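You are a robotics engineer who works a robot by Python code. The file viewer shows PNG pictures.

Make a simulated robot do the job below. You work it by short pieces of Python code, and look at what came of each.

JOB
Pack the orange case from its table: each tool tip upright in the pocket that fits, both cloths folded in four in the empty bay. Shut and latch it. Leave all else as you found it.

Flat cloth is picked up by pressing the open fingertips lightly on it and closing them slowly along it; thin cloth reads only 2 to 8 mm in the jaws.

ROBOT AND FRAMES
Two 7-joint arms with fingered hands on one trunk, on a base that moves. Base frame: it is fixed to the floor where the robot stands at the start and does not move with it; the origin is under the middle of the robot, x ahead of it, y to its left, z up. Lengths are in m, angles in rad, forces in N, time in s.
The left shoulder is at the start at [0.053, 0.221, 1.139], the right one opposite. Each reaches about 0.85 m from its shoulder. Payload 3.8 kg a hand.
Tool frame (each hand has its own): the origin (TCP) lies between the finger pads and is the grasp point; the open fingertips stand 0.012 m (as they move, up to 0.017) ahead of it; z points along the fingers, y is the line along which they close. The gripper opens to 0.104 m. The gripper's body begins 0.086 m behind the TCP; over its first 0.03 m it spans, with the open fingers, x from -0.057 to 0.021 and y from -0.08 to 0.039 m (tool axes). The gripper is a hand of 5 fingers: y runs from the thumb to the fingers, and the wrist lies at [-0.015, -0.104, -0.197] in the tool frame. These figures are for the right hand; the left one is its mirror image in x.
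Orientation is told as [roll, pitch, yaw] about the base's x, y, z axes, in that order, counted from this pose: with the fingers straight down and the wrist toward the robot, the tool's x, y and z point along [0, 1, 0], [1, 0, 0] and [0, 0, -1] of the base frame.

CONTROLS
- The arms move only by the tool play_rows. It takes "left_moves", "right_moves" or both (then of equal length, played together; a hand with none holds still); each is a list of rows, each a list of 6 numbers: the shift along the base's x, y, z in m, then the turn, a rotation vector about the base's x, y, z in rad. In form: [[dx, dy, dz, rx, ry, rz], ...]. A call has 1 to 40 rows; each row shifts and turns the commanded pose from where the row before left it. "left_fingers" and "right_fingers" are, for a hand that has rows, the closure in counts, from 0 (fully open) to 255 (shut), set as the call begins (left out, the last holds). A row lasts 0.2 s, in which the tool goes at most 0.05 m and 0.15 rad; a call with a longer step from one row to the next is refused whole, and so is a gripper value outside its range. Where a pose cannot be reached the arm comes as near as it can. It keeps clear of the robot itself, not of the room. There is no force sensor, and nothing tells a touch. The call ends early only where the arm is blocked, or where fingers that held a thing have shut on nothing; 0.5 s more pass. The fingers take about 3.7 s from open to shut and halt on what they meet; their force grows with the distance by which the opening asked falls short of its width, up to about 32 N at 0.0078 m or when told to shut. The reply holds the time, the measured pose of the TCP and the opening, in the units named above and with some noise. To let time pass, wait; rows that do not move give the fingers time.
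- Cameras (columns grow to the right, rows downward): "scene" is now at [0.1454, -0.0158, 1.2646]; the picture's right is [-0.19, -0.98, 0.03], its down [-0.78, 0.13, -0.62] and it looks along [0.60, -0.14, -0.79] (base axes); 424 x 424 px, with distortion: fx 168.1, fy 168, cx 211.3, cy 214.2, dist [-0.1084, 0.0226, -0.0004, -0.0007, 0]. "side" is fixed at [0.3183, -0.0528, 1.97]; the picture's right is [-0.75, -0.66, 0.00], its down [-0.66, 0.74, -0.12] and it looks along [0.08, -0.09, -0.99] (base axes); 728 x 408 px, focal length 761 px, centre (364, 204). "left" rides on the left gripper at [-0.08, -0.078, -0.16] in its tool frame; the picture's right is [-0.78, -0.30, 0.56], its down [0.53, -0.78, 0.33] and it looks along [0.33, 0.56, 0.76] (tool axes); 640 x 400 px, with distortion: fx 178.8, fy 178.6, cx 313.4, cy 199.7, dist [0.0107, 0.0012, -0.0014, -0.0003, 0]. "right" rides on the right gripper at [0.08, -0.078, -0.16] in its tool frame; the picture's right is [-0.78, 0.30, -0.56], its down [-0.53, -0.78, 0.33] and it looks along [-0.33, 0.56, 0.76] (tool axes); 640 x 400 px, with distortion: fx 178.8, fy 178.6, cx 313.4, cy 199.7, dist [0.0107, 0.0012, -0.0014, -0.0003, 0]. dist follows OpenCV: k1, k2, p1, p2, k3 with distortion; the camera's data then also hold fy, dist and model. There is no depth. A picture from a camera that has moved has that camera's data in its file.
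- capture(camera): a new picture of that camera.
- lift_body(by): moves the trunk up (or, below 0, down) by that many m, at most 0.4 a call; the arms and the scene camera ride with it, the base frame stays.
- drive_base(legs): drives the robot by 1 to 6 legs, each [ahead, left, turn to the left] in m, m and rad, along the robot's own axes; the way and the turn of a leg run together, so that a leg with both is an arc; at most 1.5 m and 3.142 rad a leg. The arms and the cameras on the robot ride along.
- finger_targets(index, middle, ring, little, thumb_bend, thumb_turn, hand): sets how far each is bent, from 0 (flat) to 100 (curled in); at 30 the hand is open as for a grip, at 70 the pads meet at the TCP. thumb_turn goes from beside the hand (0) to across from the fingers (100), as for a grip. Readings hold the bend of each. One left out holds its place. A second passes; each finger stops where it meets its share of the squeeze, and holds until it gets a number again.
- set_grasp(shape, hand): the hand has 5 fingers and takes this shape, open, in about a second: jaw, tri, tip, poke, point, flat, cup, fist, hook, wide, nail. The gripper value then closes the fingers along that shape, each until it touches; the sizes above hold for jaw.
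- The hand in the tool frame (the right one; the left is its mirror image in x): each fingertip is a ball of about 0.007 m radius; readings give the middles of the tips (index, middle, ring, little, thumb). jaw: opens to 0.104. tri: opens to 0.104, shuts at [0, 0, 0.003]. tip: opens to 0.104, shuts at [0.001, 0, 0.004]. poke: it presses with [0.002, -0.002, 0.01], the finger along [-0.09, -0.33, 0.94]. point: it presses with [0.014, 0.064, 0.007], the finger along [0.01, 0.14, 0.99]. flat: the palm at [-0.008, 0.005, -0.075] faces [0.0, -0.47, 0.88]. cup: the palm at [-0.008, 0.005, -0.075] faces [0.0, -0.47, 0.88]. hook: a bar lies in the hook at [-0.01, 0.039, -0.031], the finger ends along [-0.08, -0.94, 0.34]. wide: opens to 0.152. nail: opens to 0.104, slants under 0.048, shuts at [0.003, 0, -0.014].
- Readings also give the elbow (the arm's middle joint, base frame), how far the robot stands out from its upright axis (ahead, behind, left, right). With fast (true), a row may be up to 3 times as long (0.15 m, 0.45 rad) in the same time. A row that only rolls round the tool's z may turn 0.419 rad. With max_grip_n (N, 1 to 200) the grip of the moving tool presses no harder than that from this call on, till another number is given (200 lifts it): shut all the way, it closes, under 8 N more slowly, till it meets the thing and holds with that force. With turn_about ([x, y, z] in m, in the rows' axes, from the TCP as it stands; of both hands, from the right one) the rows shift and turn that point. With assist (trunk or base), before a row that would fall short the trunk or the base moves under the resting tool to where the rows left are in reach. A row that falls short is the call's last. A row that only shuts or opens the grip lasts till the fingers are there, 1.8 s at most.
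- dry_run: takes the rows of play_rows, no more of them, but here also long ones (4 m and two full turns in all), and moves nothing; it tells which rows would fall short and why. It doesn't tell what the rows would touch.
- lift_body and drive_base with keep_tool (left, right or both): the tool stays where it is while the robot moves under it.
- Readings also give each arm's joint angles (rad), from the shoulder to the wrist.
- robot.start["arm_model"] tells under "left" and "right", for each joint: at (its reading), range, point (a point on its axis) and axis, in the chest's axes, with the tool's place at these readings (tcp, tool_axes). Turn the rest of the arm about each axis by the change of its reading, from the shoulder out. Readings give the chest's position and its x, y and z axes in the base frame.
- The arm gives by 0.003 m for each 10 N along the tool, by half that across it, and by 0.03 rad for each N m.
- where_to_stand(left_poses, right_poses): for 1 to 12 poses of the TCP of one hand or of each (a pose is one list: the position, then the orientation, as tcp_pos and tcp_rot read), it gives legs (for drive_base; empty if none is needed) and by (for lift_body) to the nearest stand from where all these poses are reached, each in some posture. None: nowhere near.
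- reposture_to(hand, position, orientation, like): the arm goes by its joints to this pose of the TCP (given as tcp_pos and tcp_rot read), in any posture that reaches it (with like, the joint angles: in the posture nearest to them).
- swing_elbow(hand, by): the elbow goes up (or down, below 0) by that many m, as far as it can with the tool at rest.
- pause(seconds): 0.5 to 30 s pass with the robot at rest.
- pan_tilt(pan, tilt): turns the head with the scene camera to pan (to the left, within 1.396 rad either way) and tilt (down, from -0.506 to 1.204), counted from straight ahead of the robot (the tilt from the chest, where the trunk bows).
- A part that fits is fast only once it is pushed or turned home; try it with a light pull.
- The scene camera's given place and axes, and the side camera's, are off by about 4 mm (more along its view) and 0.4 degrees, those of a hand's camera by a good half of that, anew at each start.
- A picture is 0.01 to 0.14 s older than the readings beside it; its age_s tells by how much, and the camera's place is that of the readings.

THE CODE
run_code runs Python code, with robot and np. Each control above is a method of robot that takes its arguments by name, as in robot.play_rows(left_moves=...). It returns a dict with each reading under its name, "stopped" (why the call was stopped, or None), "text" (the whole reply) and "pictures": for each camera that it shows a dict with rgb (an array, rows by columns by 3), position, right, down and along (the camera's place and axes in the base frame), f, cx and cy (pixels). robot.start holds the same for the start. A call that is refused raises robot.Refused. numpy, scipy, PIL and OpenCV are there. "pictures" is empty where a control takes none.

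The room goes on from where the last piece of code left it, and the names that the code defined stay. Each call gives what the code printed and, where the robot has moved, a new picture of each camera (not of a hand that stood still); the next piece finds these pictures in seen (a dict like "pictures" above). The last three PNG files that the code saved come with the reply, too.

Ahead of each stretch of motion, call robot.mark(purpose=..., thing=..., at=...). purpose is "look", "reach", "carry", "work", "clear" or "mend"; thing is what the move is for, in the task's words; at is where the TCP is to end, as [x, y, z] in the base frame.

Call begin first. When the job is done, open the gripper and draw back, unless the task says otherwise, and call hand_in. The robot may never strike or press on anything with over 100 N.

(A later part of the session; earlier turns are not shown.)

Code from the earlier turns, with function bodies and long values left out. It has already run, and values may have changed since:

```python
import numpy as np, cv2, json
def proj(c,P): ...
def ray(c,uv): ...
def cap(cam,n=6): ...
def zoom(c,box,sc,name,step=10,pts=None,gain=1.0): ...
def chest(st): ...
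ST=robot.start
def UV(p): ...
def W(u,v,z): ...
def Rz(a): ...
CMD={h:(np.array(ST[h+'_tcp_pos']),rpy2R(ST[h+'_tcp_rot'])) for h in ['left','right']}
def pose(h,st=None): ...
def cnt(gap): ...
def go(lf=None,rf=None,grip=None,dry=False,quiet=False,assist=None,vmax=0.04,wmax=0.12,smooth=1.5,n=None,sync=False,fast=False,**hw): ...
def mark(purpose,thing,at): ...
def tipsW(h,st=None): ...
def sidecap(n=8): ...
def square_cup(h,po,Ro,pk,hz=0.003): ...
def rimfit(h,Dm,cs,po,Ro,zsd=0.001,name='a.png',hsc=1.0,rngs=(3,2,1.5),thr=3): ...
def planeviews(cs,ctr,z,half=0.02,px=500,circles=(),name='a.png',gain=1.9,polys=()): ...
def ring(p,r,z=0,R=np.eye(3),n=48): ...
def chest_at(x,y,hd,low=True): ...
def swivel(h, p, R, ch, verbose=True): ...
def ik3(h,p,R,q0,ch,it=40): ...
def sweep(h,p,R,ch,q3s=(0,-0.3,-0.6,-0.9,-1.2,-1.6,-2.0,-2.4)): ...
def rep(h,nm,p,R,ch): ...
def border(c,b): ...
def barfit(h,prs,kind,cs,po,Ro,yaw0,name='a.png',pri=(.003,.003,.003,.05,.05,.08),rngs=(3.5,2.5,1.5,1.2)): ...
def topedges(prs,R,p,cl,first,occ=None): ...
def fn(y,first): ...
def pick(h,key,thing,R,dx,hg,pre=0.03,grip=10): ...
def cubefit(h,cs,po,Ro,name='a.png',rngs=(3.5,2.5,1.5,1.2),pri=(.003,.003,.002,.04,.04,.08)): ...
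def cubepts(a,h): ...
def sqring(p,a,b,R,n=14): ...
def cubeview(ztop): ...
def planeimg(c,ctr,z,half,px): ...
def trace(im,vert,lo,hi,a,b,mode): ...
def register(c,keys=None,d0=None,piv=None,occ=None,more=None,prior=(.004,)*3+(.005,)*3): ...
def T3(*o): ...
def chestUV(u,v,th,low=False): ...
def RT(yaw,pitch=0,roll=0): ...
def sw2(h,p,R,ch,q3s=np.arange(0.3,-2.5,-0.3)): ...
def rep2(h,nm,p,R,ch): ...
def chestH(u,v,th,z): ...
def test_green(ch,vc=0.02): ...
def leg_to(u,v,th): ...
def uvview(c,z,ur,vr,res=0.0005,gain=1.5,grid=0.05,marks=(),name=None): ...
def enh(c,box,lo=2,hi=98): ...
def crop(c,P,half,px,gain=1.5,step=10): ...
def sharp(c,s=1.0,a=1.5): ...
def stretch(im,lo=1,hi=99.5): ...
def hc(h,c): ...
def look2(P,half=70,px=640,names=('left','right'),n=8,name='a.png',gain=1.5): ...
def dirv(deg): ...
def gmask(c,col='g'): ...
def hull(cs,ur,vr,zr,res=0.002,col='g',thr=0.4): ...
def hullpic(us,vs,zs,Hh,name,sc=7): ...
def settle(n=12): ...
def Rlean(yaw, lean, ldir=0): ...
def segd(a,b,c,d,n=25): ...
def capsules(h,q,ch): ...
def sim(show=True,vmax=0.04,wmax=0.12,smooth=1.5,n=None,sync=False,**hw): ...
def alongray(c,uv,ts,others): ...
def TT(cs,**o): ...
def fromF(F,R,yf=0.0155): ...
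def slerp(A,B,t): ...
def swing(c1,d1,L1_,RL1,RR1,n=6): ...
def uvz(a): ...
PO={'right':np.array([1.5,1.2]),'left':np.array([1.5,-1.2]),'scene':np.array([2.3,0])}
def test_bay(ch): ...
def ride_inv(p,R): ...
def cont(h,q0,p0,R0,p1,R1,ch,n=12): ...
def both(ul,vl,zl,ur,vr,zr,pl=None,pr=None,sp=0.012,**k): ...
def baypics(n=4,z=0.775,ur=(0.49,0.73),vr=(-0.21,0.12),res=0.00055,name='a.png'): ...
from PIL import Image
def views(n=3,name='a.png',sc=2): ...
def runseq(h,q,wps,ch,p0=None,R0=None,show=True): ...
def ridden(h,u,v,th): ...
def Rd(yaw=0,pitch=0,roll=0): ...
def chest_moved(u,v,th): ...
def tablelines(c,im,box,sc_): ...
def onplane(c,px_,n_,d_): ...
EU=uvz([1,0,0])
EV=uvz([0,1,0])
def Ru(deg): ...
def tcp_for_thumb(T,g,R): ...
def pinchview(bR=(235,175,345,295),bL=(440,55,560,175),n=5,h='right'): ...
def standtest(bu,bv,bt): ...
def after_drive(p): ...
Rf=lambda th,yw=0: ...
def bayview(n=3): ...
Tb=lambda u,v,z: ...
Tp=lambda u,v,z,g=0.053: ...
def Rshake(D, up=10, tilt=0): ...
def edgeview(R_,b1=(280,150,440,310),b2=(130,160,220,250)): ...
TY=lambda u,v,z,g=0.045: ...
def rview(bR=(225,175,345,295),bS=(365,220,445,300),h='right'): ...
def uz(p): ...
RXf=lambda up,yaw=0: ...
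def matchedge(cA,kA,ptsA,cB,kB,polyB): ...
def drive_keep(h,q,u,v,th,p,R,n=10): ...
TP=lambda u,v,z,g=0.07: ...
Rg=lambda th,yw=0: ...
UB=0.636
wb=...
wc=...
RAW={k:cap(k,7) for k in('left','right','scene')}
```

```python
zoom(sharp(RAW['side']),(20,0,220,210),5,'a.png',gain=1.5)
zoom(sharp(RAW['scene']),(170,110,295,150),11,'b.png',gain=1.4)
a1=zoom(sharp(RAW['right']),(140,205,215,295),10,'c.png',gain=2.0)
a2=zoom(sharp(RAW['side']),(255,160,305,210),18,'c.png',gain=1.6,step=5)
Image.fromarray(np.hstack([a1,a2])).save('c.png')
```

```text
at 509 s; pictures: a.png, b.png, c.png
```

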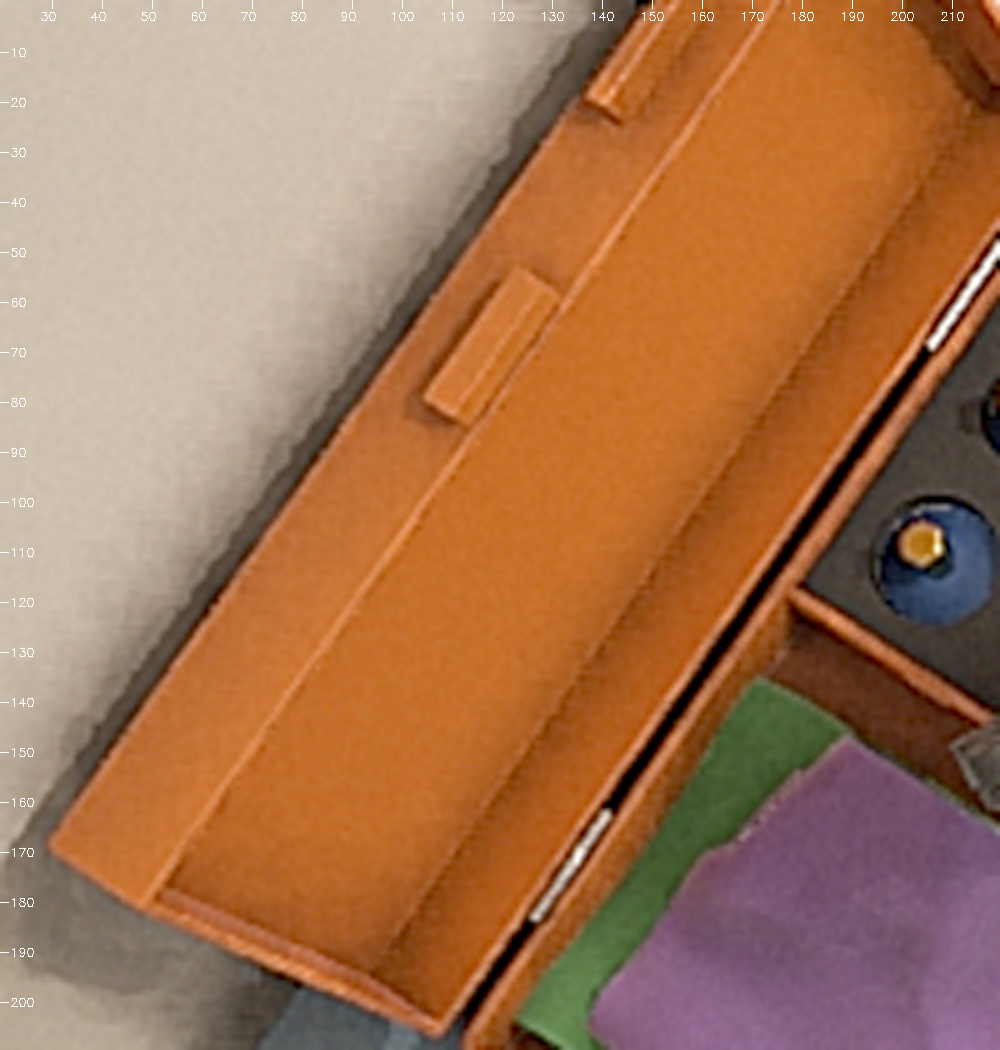

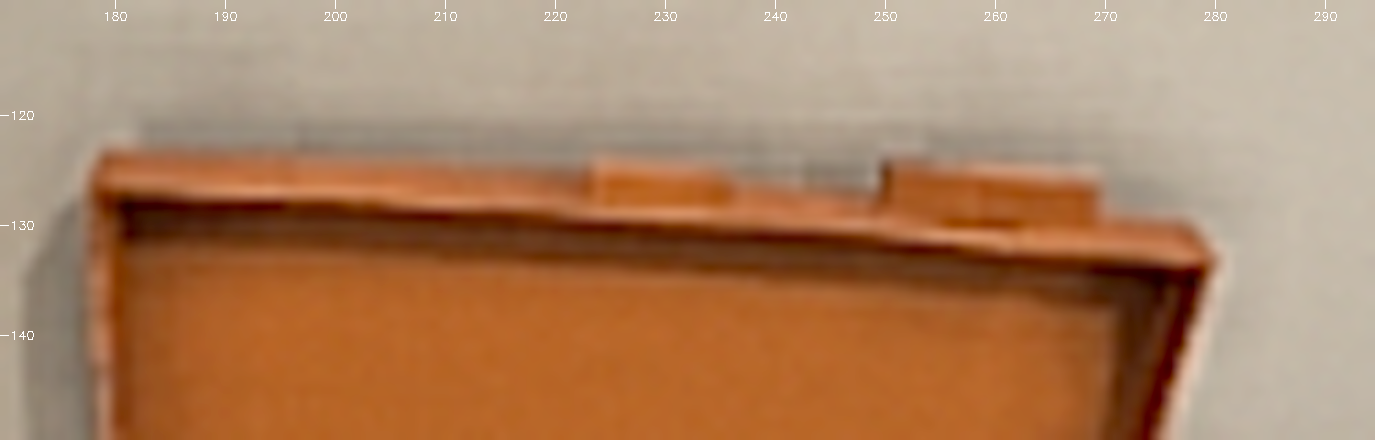

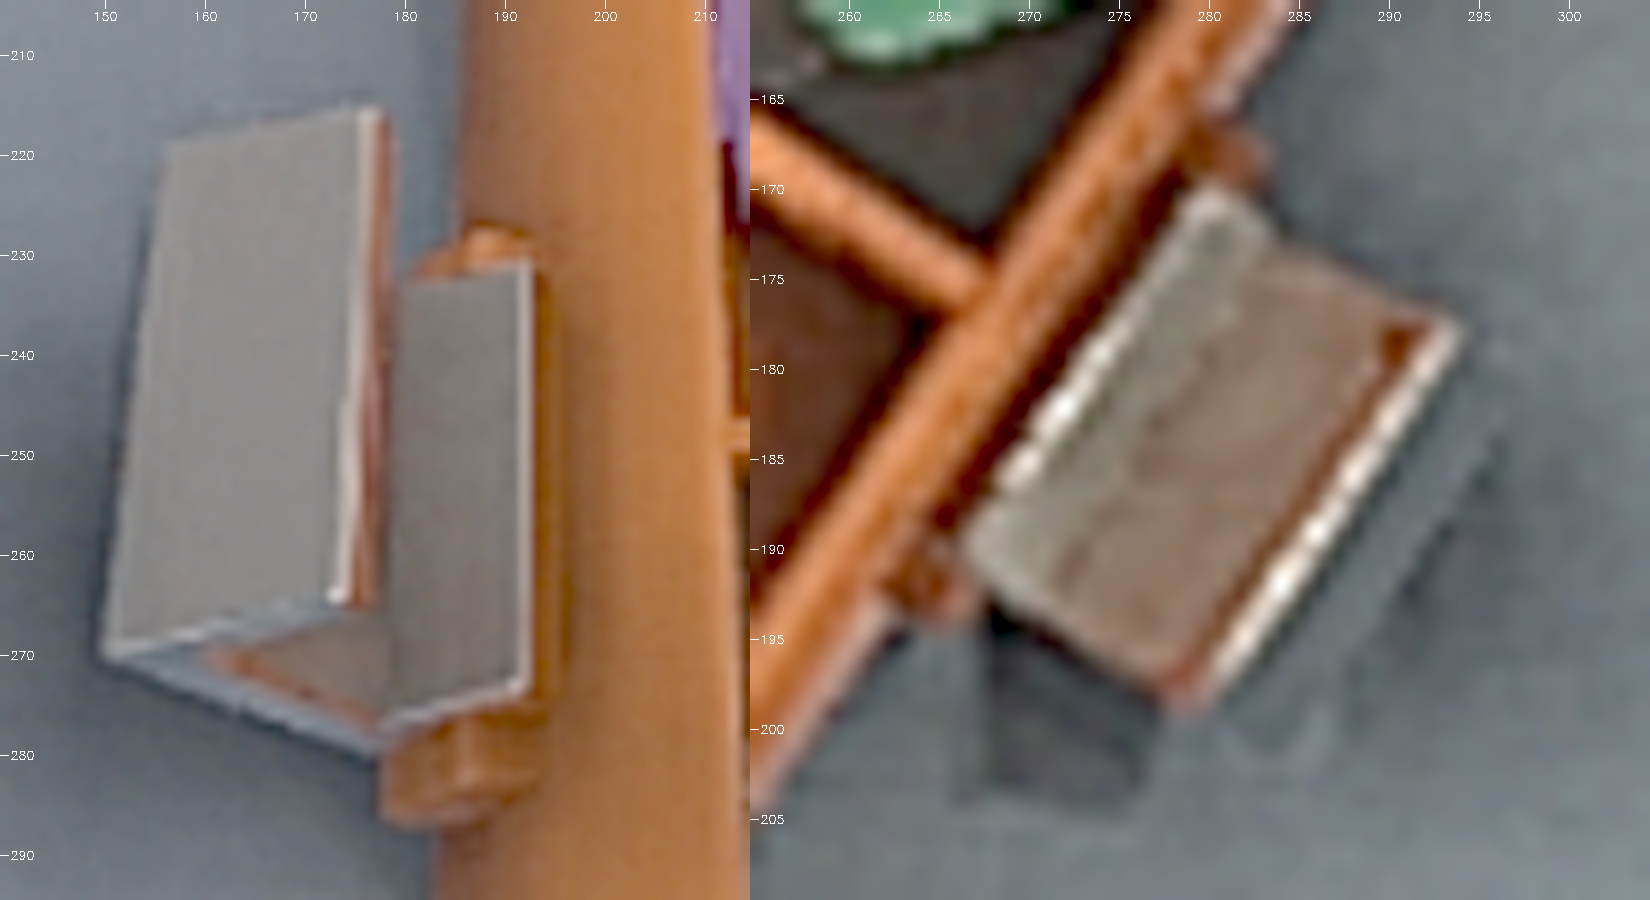

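```python
PO['scene']=np.array([2.3,0.])
print('lid rim top-left',end=' ');lidA=TT(RAW,side=(50,181),left=(366.5,59),right=(348.5,157),scene=(178,127.5))
print('lid back top-left',end=' ');lidB=TT(RAW,side=(29.5,169),scene=(179,123.3))
print('lid rim bottom-left',end=' ');lidC=TT(RAW,side=(107.5,206),left=(416,174),right=(276,185))
print('case BL',end=' ');_=TT(RAW,side=(112,209),left=(417,179),right=(272,185))
print('case FL',end=' ');_=TT(RAW,side=(206,270),left=(473,288),right=(206,129))
print('tab top-left',end=' ');tabA=TT(RAW,side=(138.5,19.5),scene=(250,124.5))
print('tab base-left',end=' ');tabB=TT(RAW,side=(144,23.5),scene=(250,129.3))
print('catch back-left',end=' ');_=TT(RAW,side=(104,79),scene=(223,124))
print('catch front-left',end=' ');_=TT(RAW,side=(111,83),scene=(223,125.5))
print('catch front-right',end=' ');_=TT(RAW,side=(131,57),scene=(236,126))
print('latch lip top R',end=' ');_=TT(RAW,side=(293.5,177.5),right=(174,264.5))
print('latch lip top L',end=' ');_=TT(RAW,side=(279,198.5),right=(176.5,215.5))
print('latch inner top R',end=' ');_=TT(RAW,side=(280,170.3),right=(192,272.5))
print('latch inner top L',end=' ');_=TT(RAW,side=(266.5,190),right=(192,230.5))
for nm,px in[('lip bottom R',(149.5,270)),('inner bottom R',(178,279)),('lip top R',(174,264.5)),('inner top R',(192,272.5))]:
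    print(nm,uz(onplane(RAW['right'],np.array(px)+PO['right'],EV,-0.192).ravel()))
```

```text
lid rim top-left [ 0.7432 -0.004 ] 0.97 [3.5, 2.4, 2.5, 0.1]
lid back top-left [ 0.7748 -0.0003] 0.97 [1.8, 0.7]
lid rim bottom-left [ 0.7191 -0.0014] 0.797 [1.7, 2.4, 2.2]
case BL [ 0.7133 -0.0003] 0.791 [1.6, 2.2, 2.1]
case FL [ 0.5364 -0.0003] 0.791 [1.0, 5.1, 3.4]
tab top-left [ 0.7633 -0.2465] 0.984 [1.3, 0.7]
tab base-left [ 0.7609 -0.2488] 0.969 [1.6, 0.9]
catch back-left [ 0.7558 -0.1539] 0.983 [1.3, 0.6]
catch front-left [ 0.7449 -0.1541] 0.983 [1.1, 0.5]
catch front-right [ 0.7418 -0.1974] 0.985 [0.8, 0.4]
latch lip top R [ 0.5021 -0.1937] 0.794 [0.9, 1.5]
latch lip top L [ 0.5029 -0.1535] 0.794 [0.6, 1.1]
latch inner top R [ 0.5289 -0.1932] 0.78 [1.1, 1.6]
latch inner top L [ 0.529  -0.1546] 0.78 [0.6, 0.7]
lip bottom R [ 0.464 -0.268  0.776]
inner bottom R [ 0.499 -0.273  0.757]
lip top R [ 0.472 -0.269  0.788]
inner top R [ 0.499 -0.273  0.773]
at 509 s; pictures: none, as the robot has not moved
```

```python
for nm,px in[('lip bottom outer',(149.5,270)),('lip inner root',(160,270.5)),('lip top outer',(173,264.5)),('lip top inner',(177,265)),('inner bottom',(178,279.5)),('inner root',(177,276.5)),('inner top',(192,272.5)),('lug',(185,283))]:
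    print(nm,onplane(RAW['right'],np.array(px)+PO['right'],EV,-0.1935))
print('tab right end by scene',onplane(RAW['scene'],np.array((269.5,125.5))+PO['scene'],EU,0.7633), 'lid right', onplane(RAW['scene'],np.array((279.5,133))+PO['scene'],EU,0.743))
print(ST['right_fingertips'],ST['right_bend'])
```

```text
lip bottom outer [ 0.497 -0.194  0.78 ]
lip inner root [ 0.504 -0.194  0.78 ]
lip top outer [ 0.505 -0.194  0.791]
lip top inner [ 0.508 -0.194  0.791]
inner bottom [ 0.534 -0.194  0.76 ]
inner root [ 0.527 -0.194  0.768]
inner top [ 0.533 -0.194  0.777]
lug [ 0.549 -0.194  0.75 ]
tab right end by scene [ 0.763 -0.317  0.986] lid right [ 0.743 -0.352  0.973]
[[0.0091, 0.0249, 0.0044], [-0.0101, 0.0239, 0.0035], [-0.0246, -0.0067, -0.0568], [-0.0358, -0.0083, -0.0627], [-0.0001, -0.0255, 0.0032]] [57.0, 57.0, 95.0, 96.0, 57.0, 100.0]
at 509 s; pictures: none, as the robot has not moved
```

```python
def planline(c,k,pxs):
    o=np.array(c['position']); D=np.array([UV(ray(c,np.array(p)+PO[k])[0]) for p in pxs]); D/=np.linalg.norm(D,axis=1,keepdims=True); print(k,np.degrees(np.arctan2(D[:,1],D[:,0])).round(2)); return UV(o),D.mean(0)
oL,dL=planline(RAW['left'],'left',[(80,12),(160,92),(230,163)])
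oR,dR=planline(RAW['right'],'right',[(259,119),(350,65),(450,4)])
t=np.linalg.solve(np.c_[dL,-dR],oR-oL); print('room corner',oL+t[0]*dL)
pL,RL_=pose('left'); c=RAW['right']
im=zoom(sharp(c),(215,0,315,110),9,'a.png',gain=2.2,step=0)
def P_(x,y,z): q_=proj(c,(pL+RL_@[x,y,z])[None])[0]-PO['right']; return (int((q_[0]-215+.5)*9),int((q_[1]+.5)*9))
for y_ in np.arange(-0.08,0.071,0.01): cv2.line(im,P_(-0.008,y_,-0.12),P_(-0.008,y_,0.02),(0,255,255) if abs(y_)<1e-6 else (255,255,0),1); cv2.putText(im,'%d'%round(y_*100),P_(-0.008,y_,0.028),0,0.45,(255,0,0),1)
for z_ in np.arange(-0.12,0.021,0.01): cv2.line(im,P_(-0.008,-0.08,z_),P_(-0.008,0.07,z_),(0,255,255) if abs(z_)<1e-6 else (255,255,0),1); cv2.putText(im,'%d'%round(z_*100),P_(-0.008,0.075,z_),0,0.45,(255,0,0),1)
Image.fromarray(im).save('a.png'); print(ST['left_fingertips'], RL_.T@(np.array(c['position'])-pL))
```

```text
left [45.03 44.29 43.47]
right [56.98 57.17 57.39]
room corner [0.7945 0.3546]
[[-0.0085, 0.0193, 0.003], [0.0076, 0.0187, 0.0044], [0.0243, -0.0078, -0.0543], [0.0358, -0.0091, -0.0611], [0.0007, -0.0192, 0.003]] [-0.3175 -0.1781 -0.1547]
at 509 s; pictures: a.png
```

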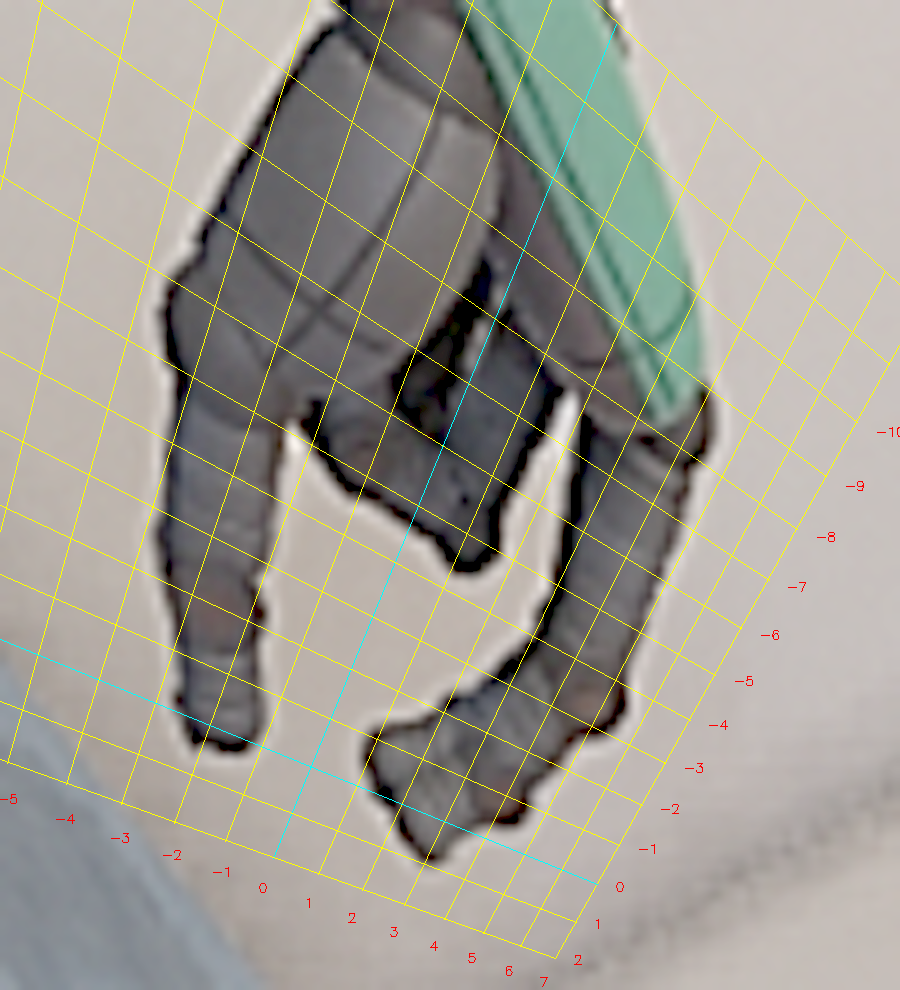

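```python
HU,HZ=0.718,0.7915; VT=-0.282
def LP(phi,r,n,v=VT):
    f=np.radians(phi); return W(HU-r*np.cos(f)+n*np.sin(f),v,HZ+r*np.sin(f)+n*np.cos(f))
def tcp_for_finger(T,g,R): return T-R@np.array([0,g/2+0.0075,0.004])
def lidposes(RR=0.190,yawend=30):
    L=[]
    for phi,pt,yw in[(98,22,4),(90,16,5),(82,11,6)]:
        R=RT(yw,pt,0); L.append((phi,tcp_for_finger(LP(phi,RR,0.031),0.042,R),R))
    for phi,pt,yw in[(70,20,9),(55,31,14),(40,40,20),(25,47,25),(12,52,yawend),(0,55,yawend)]:
        R=RT(yw,pt,0); L.append((phi,tcp_for_thumb(LP(phi,RR,0.0105),0.025,R),R))
    return L
L=lidposes(); ch=chest(ST); qR=np.array(ST['right_joint angles'])
pre=[('up',W(0.62,-0.25,0.97),slerp(CMD['right'][1],RT(4,22,0),0.65)),('look',W(0.715,VT,1.025),RT(4,22,0))]
out=runseq('right',qR,pre+[(str(a),p,R) for a,p,R in L],ch,*CMD['right'])
for a,p,R in L: print(a,uz(p))
qRend=out[-1]
for yw,pt in[(-35,45),(-45,45),(-50,50)]:
    RLt=RT(yw,pt,0); TL=lambda u,z,g=0.08: tcp_for_thumb(W(u,-0.170,z),g,RLt)
    o2=runseq('left',np.array(ST['left_joint angles']),[('via',W(0.47,-0.02,0.87),slerp(CMD['left'][1],RLt,0.7)),('start',TL(0.47,0.776),RLt),('end',TL(0.513,0.801),RLt)],ch,*CMD['left'])
    CL=capsules('left',o2[1],ch); CR=capsules('right',qRend,ch)
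    print(sorted([(round(float(segd(a,b,c_,d,10)-r1-r2),3),k1,k2) for k1,(a,b,r1) in CL.items() for k2,(c_,d,r2) in CR.items()])[:3], 'low',{k:round(min(a[2],b[2])-r1,3) for k,(a,b,r1) in CL.items()})
print('right low',{k:round(min(a[2],b[2])-r1,3) for k,(a,b,r1) in CR.items()})
```

```text
r up      err 0.000 0.00 q [ 1.03  1.34 -0.89  2.27  0.49 -0.89  0.95] elb [ 0.27 -0.6 ] 1.07 wr [ 0.45 -0.32] 1.09 wr_ch [ 0.35 -0.27  0.03] el_ch [ 0.12 -0.5  -0.03]
   r look    err 0.000 0.00 q [ 1.28  1.03 -0.85  1.86  0.66 -1.23  0.86] elb [ 0.34 -0.54] 1.06 wr [ 0.55 -0.31] 1.17 wr_ch [ 0.43 -0.28  0.12] el_ch [ 0.21 -0.46 -0.03]
   r 98      err 0.000 0.00 q [ 1.21  0.98 -0.9   1.74  0.57 -1.08  0.87] elb [ 0.34 -0.53] 1.04 wr [ 0.58 -0.31] 1.11 wr_ch [ 0.48 -0.29  0.07] el_ch [ 0.22 -0.45 -0.05]
   r 90      err 0.000 0.00 q [ 1.24  1.01 -0.88  1.78  0.71 -1.2   0.81] elb [ 0.34 -0.54] 1.05 wr [ 0.57 -0.31] 1.14 wr_ch [ 0.46 -0.29  0.1 ] el_ch [ 0.21 -0.46 -0.04]
   r 82      err 0.000 0.00 q [ 1.26  1.04 -0.86  1.83  0.82 -1.29  0.78] elb [ 0.34 -0.54] 1.06 wr [ 0.56 -0.31] 1.16 wr_ch [ 0.45 -0.29  0.11] el_ch [ 0.21 -0.46 -0.03]
   r 70      err 0.000 0.00 q [ 1.17  1.15 -0.85  1.99  0.7  -1.13  0.88] elb [ 0.31 -0.56] 1.06 wr [ 0.52 -0.32] 1.13 wr_ch [ 0.41 -0.28  0.08] el_ch [ 0.18 -0.48 -0.04]
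   r 55      err 0.000 0.00 q [ 0.95  1.4  -0.85  2.26  0.4  -0.87  1.19] elb [ 0.26 -0.6 ] 1.08 wr [ 0.45 -0.34] 1.08 wr_ch [ 0.35 -0.29  0.02] el_ch [ 0.11 -0.51 -0.03]
   r 40      err 0.000 0.00 q [ 0.77  1.59 -0.95  2.38 -0.2  -0.68  1.69] elb [ 0.22 -0.62] 1.11 wr [ 0.4  -0.36] 1.02 wr_ch [ 0.31 -0.3  -0.05] el_ch [ 0.07 -0.51 -0.  ]
   r 25      err 0.000 0.00 q [ 0.66  1.62 -1.1   2.37 -0.85 -0.71  2.17] elb [ 0.21 -0.62] 1.11 wr [ 0.37 -0.38] 0.96 wr_ch [ 0.29 -0.31 -0.12] el_ch [ 0.06 -0.51 -0.  ]
   r 12      err 0.000 0.00 q [ 0.57  1.57 -1.2   2.26 -1.29 -0.78  2.45] elb [ 0.22 -0.62] 1.09 wr [ 0.36 -0.4 ] 0.9 wr_ch [ 0.28 -0.33 -0.18] el_ch [ 0.06 -0.51 -0.02]
   r 0       err 0.000 0.00 q [ 0.52  1.46 -1.25  2.14 -1.45 -0.88  2.52] elb [ 0.22 -0.62] 1.06 wr [ 0.35 -0.4 ] 0.85 wr_ch [ 0.28 -0.33 -0.23] el_ch [ 0.08 -0.51 -0.05]
98 [ 0.747 -0.284  0.968]
90 [ 0.721 -0.284  0.977]
82 [ 0.694 -0.285  0.982]
70 [ 0.681 -0.279  0.983]
55 [ 0.633 -0.278  0.966]
40 [ 0.592 -0.277  0.937]
25 [ 0.561 -0.277  0.898]
12 [ 0.543 -0.277  0.859]
0 [ 0.536 -0.277  0.821]
   l via     err 0.000 0.00 q [ 0.31  0.81 -0.74  2.34 -0.15 -0.58  0.88] elb [0.04 0.29] 0.9 wr [0.28 0.07] 0.95 wr_ch [ 0.3   0.15 -0.12] el_ch [ 0.13  0.42 -0.2 ]
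   l start   err 0.000 0.00 q [ 0.47  0.37 -1.04  1.92 -0.29 -0.4   0.73] elb [0.11 0.19] 0.85 wr [ 0.33 -0.05] 0.88 wr_ch [ 0.33  0.02 -0.19] el_ch [ 0.18  0.3  -0.24]
   l end     err 0.000 0.00 q [ 0.64  0.34 -1.06  1.84 -0.16 -0.43  0.72] elb [0.16 0.19] 0.87 wr [ 0.37 -0.05] 0.9 wr_ch [ 0.37  0.01 -0.16] el_ch [ 0.22  0.29 -0.22]
[(0.056, 'fing', 'fing'), (0.059, 'fing', 'thumb'), (0.072, 'thumb', 'fing')] low {'upper': np.float64(0.791), 'elbow': np.float64(0.773), 'fore': np.float64(0.811), 'wrist': np.float64(0.818), 'palm': np.float64(0.827), 'cam': np.float64(0.847), 'boom': np.float64(0.86), 'fing': np.float64(0.801), 'thumb': np.float64(0.789)}
   l via     err 0.000 0.00 q [ 0.39  0.9  -0.77  2.3   0.03 -0.44  0.81] elb [0.05 0.31] 0.93 wr [0.29 0.09] 0.95 wr_ch [ 0.32  0.17 -0.12] el_ch [ 0.13  0.44 -0.17]
   l start   err 0.000 0.00 q [ 0.64  0.46 -1.15  1.88  0.01 -0.26  0.61] elb [0.14 0.22] 0.88 wr [ 0.35 -0.03] 0.88 wr_ch [ 0.36  0.03 -0.18] el_ch [ 0.21  0.33 -0.21]
   l end     err 0.000 0.00 q [ 0.82  0.43 -1.19  1.79  0.12 -0.26  0.63] elb [0.18 0.22] 0.9 wr [ 0.4  -0.03] 0.9 wr_ch [ 0.4   0.02 -0.15] el_ch [ 0.25  0.32 -0.18]
[(0.053, 'fing', 'fing'), (0.056, 'fing', 'thumb'), (0.071, 'thumb', 'fing')] low {'upper': np.float64(0.818), 'elbow': np.float64(0.8), 'fore': np.float64(0.838), 'wrist': np.float64(0.818), 'palm': np.float64(0.827), 'cam': np.float64(0.847), 'boom': np.float64(0.86), 'fing': np.float64(0.801), 'thumb': np.float64(0.789)}
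   l via     err 0.000 0.00 q [ 0.38  0.93 -0.76  2.26  0.   -0.28  0.85] elb [0.04 0.32] 0.93 wr [0.3  0.11] 0.93 wr_ch [ 0.33  0.18 -0.13] el_ch [ 0.13  0.44 -0.17]
   l start   err 0.000 0.00 q [ 0.68  0.5  -1.18  1.83 -0.03 -0.07  0.68] elb [0.15 0.23] 0.89 wr [ 0.36 -0.01] 0.86 wr_ch [ 0.37  0.05 -0.2 ] el_ch [ 0.22  0.34 -0.2 ]
   l end     err 0.000 0.00 q [ 0.85  0.47 -1.23  1.74  0.05 -0.06  0.74] elb [0.19 0.23] 0.91 wr [ 0.4  -0.01] 0.89 wr_ch [ 0.41  0.04 -0.17] el_ch [ 0.25  0.33 -0.17]
[(0.056, 'fing', 'fing'), (0.058, 'fing', 'thumb'), (0.073, 'thumb', 'fing')] low {'upper': np.float64(0.825), 'elbow': np.float64(0.807), 'fore': np.float64(0.822), 'wrist': np.float64(0.802), 'palm': np.float64(0.817), 'cam': np.float64(0.833), 'boom': np.float64(0.847), 'fing': np.float64(0.804), 'thumb': np.float64(0.791)}
right low {'upper': np.float64(1.003), 'elbow': np.float64(0.985), 'fore': np.float64(0.808), 'wrist': np.float64(0.788), 'palm': np.float64(0.803), 'cam': np.float64(0.823), 'boom': np.float64(0.836), 'fing': np.float64(0.811), 'thumb': np.float64(0.796)}
at 509 s; pictures: none, as the robot has not moved
```

```python
RTb=RT(4,22,0)
wr=[(W(0.615,-0.245,0.965),slerp(CMD['right'][1],RTb,0.6),0.04),(W(0.690,-0.280,1.022),RTb,0.035),(W(0.728,-0.284,1.018),RTb,0.02)]
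o_=sim(right=wr)
# clearance of fingers to the lid's plane
print(min(((W(HU,0,HZ)-x_)@(EU*np.sin(np.radians(98))+np.array([0,0,np.cos(np.radians(98))]))-r1) for C in o_ for k,(a,b,r1) in C['right'].items() for x_ in(a,b) if x_[2]-r1<0.99 and k in('fing','thumb','palm')))
mark('reach','lid',L[0][1])
go(right=wr,rf=cnt(0.042),grip=7)
RAW={k:cap(k,5) for k in('right','scene')}; RAW['side']=sidecap(3)
zoom(sharp(RAW['right']),(130,120,430,340),5,'b.png',gain=1.7,pts=proj(RAW['right'],np.array([LP(98,0.197,0.018,-0.247),LP(98,0.197,0.018,-0.317),LP(98,0.181,0.018,-0.247),LP(98,0.181,0,-0.247),LP(98,0.181,0,-0.35),LP(98,0.193,0,-0.197),LP(98,0.193,0.011,-0.197)]))-PO['right']);
```

```text
right N 13 err 0.0000 q [ 1.27  1.01 -0.85  1.81  0.65 -1.2   0.84] elbow [ 0.34 -0.54] 1.05 wrist [ 0.56 -0.31] 1.16
arm-arm (0.177, 0, 'cam', 'palm') left max v 0.330 lowest over table (0.887, 12, 'left', 'palm')
0.07189667835943986
right tcp [ 0.7642 -0.1667  1.0175] uv [ 0.7287 -0.2842] rpy [ -0.3 -21.8  13.2] err mm [ 0.7 -0.1 -0.5] gap 0.0403 elb [ 0.423  -0.4741  1.054 ] v=-0.534 q [1.267, 1.007, -0.848, 1.81, 0.644, -1.199, 0.833]
t 512.2 chest [0.0659, -0.1258, 1.1238] base [0.0485, -0.1297, 0.377] stopped: None
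at 512 s; pictures: scene, right, side, b.png
```

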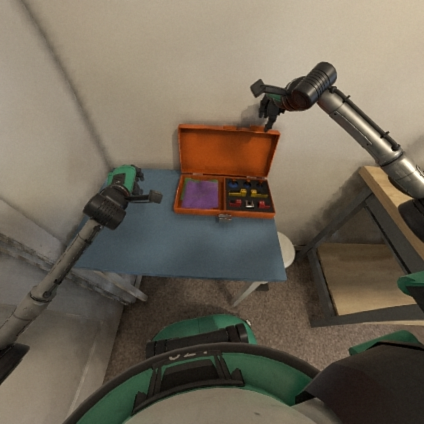

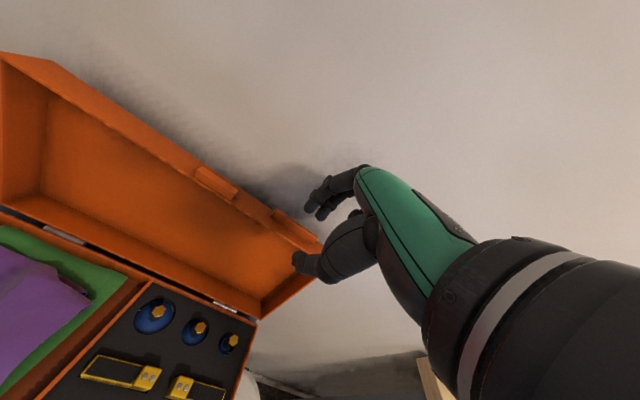

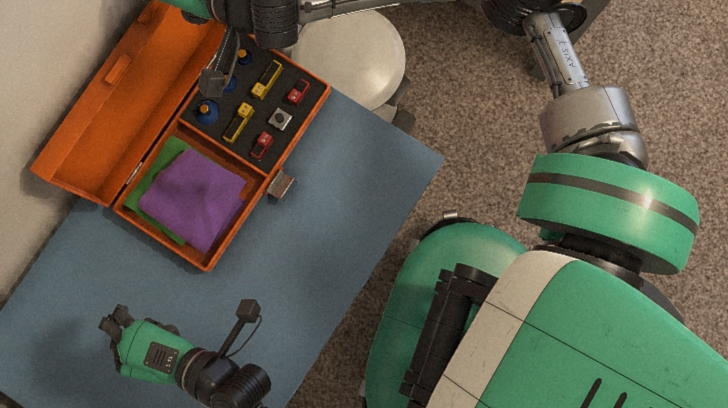

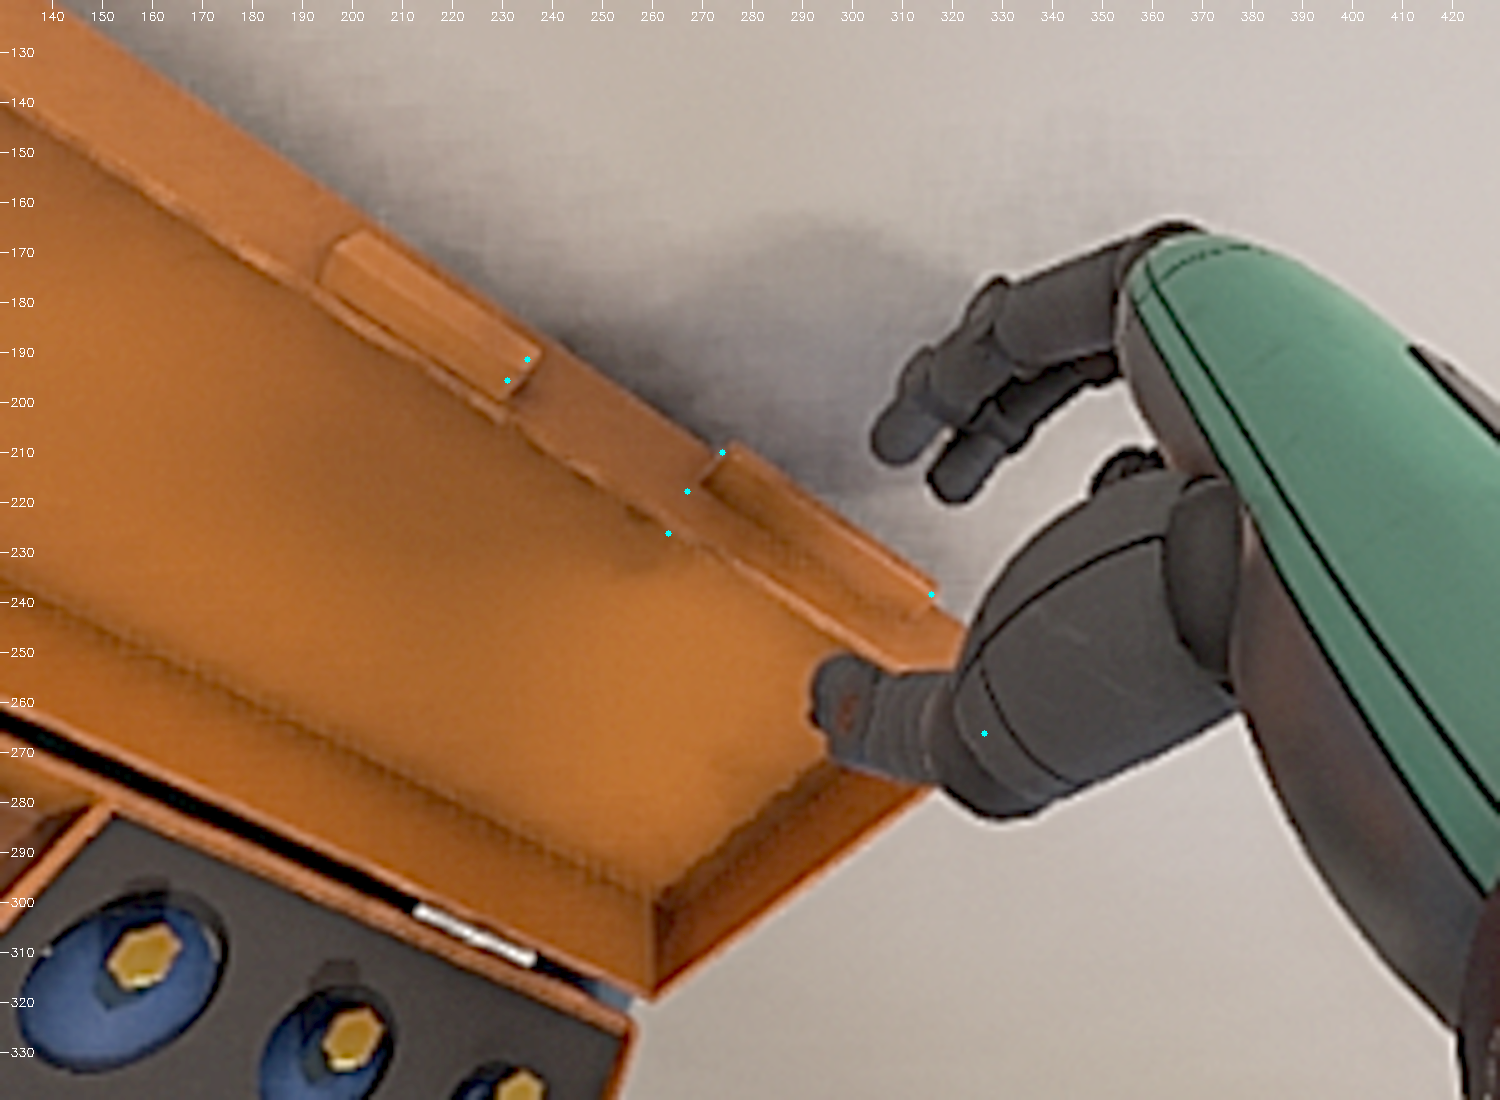

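```python
g0=0.0403
wr=[(tcp_for_finger(W(0.7765,VT,1.003),g0,RTb),RTb,0.014),(tcp_for_finger(W(0.7770,VT,0.977),g0,RTb),RTb,0.009)]
go(right=wr,grip=7,smooth=1.0)
RAW={k:cap(k,5) for k in('right','scene')}
tp=tipsW('right'); print([uz(p_).tolist() for p_ in tp[[0,1,4]]])
zoom(sharp(RAW['right']),(200,150,380,290),8,'b.png',gain=1.9,pts=proj(RAW['right'],np.array([LP(98,0.197,0.018,-0.247),LP(98,0.197,0.018,-0.317),LP(98,0.181,0.018,-0.247),LP(98,0.181,0,-0.247),LP(98,0.193,0,-0.197),LP(98,0.193,0.011,-0.197)]))-PO['right']);
```

```text
right tcp [ 0.7848 -0.1627  0.9709] uv [ 0.7497 -0.2835] rpy [ -0.3 -22.1  13.2] err mm [-0.3  0.4  0.5] gap 0.0414 elb [ 0.4231 -0.4672  1.037 ] v=-0.528 q [1.196, 0.969, -0.874, 1.726, 0.56, -1.089, 0.853]
t 514.1 chest [0.0655, -0.1258, 1.1239] base [0.0485, -0.1297, 0.377] stopped: None
[[0.776, -0.272, 0.978], [0.778, -0.29, 0.978], [0.724, -0.285, 0.957]]
at 514 s; pictures: scene, right, side, b.png
```

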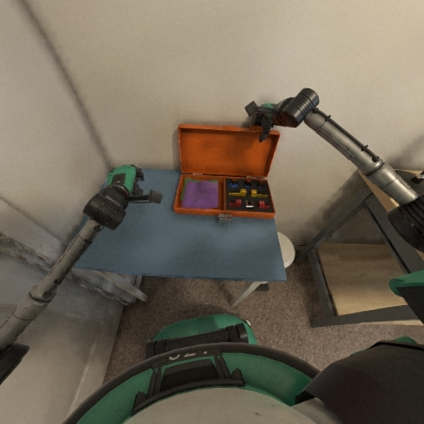

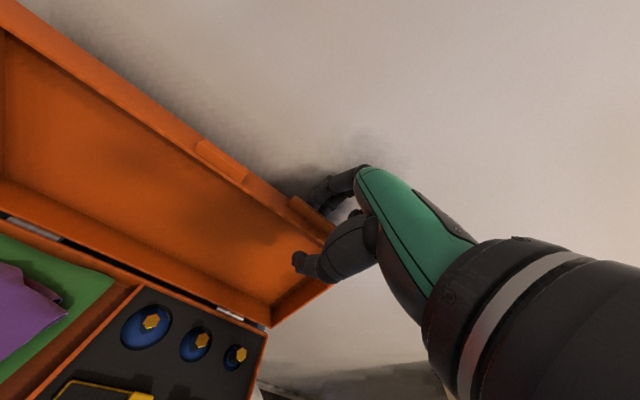

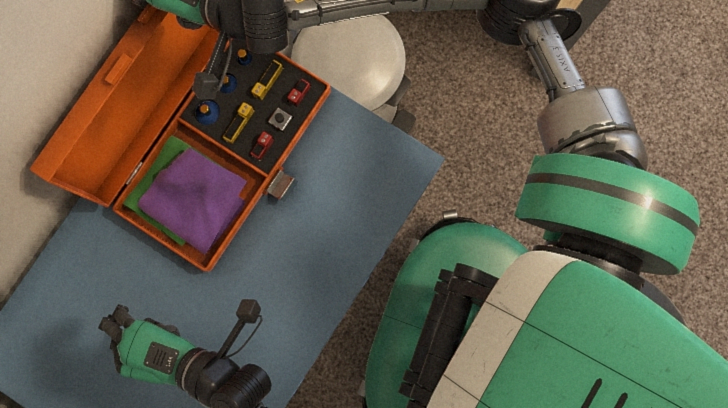

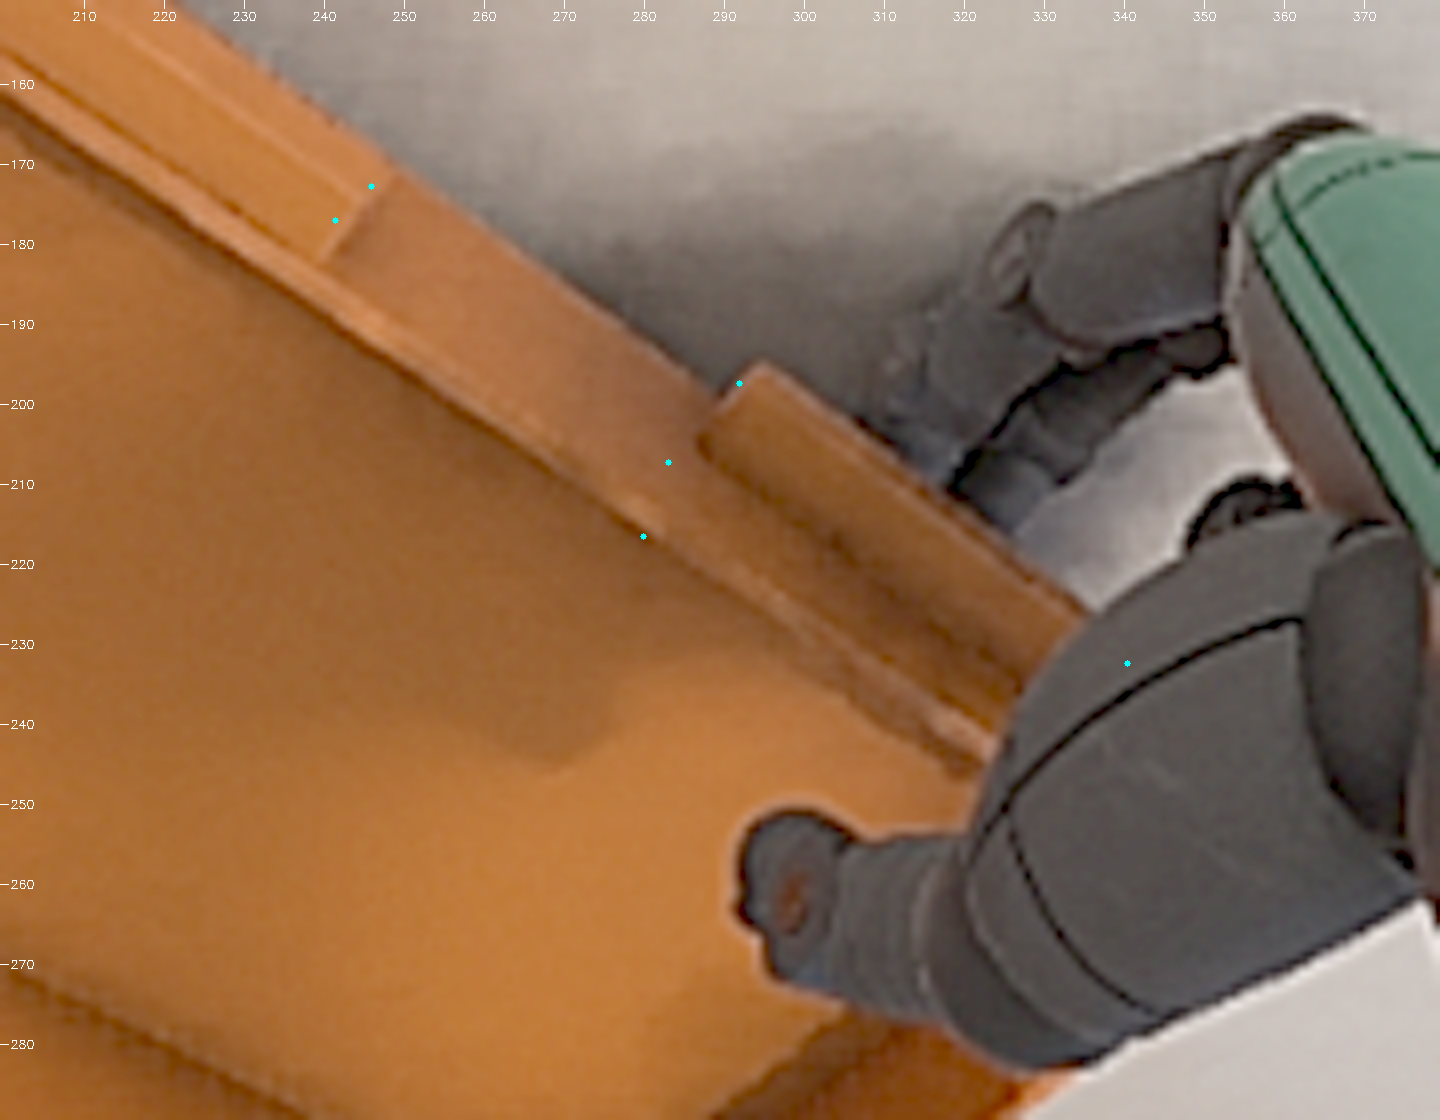

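```python
RR=0.1915
def PF(phi,pt,yw,g=0.0414): R=RT(yw,pt,0); return tcp_for_finger(LP(phi,RR,0.033),g,R),R
def PT(phi,pt,yw,g=0.025,rr=None,n=0.0125): R=RT(yw,pt,0); return tcp_for_thumb(LP(phi,rr or RR,n),g,R),R
mark('work','lid',PT(0,55,30)[0])
go(right=[(*PF(91,16,5),0.009),(*PF(83,7,6),0.009)],grip=7,wmax=0.06,quiet=True)
go(right=[(*PT(71,18,9),0.007),(*PT(63,25,12),0.012)],rf=cnt(0.025),grip=7,wmax=0.06)
RAW={k:cap(k,3) for k in('right','scene','left')}; RAW['side']=sidecap(3)
tp=tipsW('right'); print([uz(p_).tolist() for p_ in tp[[0,1,4]]])
def lidpts(ph): return np.array([LP(ph,0.198,0.020,-0.248),LP(ph,0.183,0.020,-0.248),LP(ph,0.183,0,-0.248),LP(ph,0.194,0.002,-0.197),LP(ph,0.194,0.012,-0.197),LP(ph,0.183,0,-0.155)])
zoom(sharp(RAW['right']),(200,150,380,290),8,'b.png',gain=1.9,pts=proj(RAW['right'],lidpts(63))-PO['right']);
```

```text
right tcp [ 0.6944 -0.1717  0.9795] uv [ 0.659  -0.2782] rpy [ -0.2 -25.1  21.2] err mm [-0.2  0.2  0.3] gap 0.0231 elb [ 0.3749 -0.533   1.0619] v=-0.585 q [1.068, 1.265, -0.831, 2.122, 0.616, -1.005, 0.97]
t 518.3 chest [0.0664, -0.1257, 1.1222] base [0.0485, -0.1297, 0.377] stopped: None
[[0.674, -0.267, 0.983], [0.678, -0.283, 0.985], [0.647, -0.279, 0.971]]
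at 518 s; pictures: scene, right, side, b.png
```

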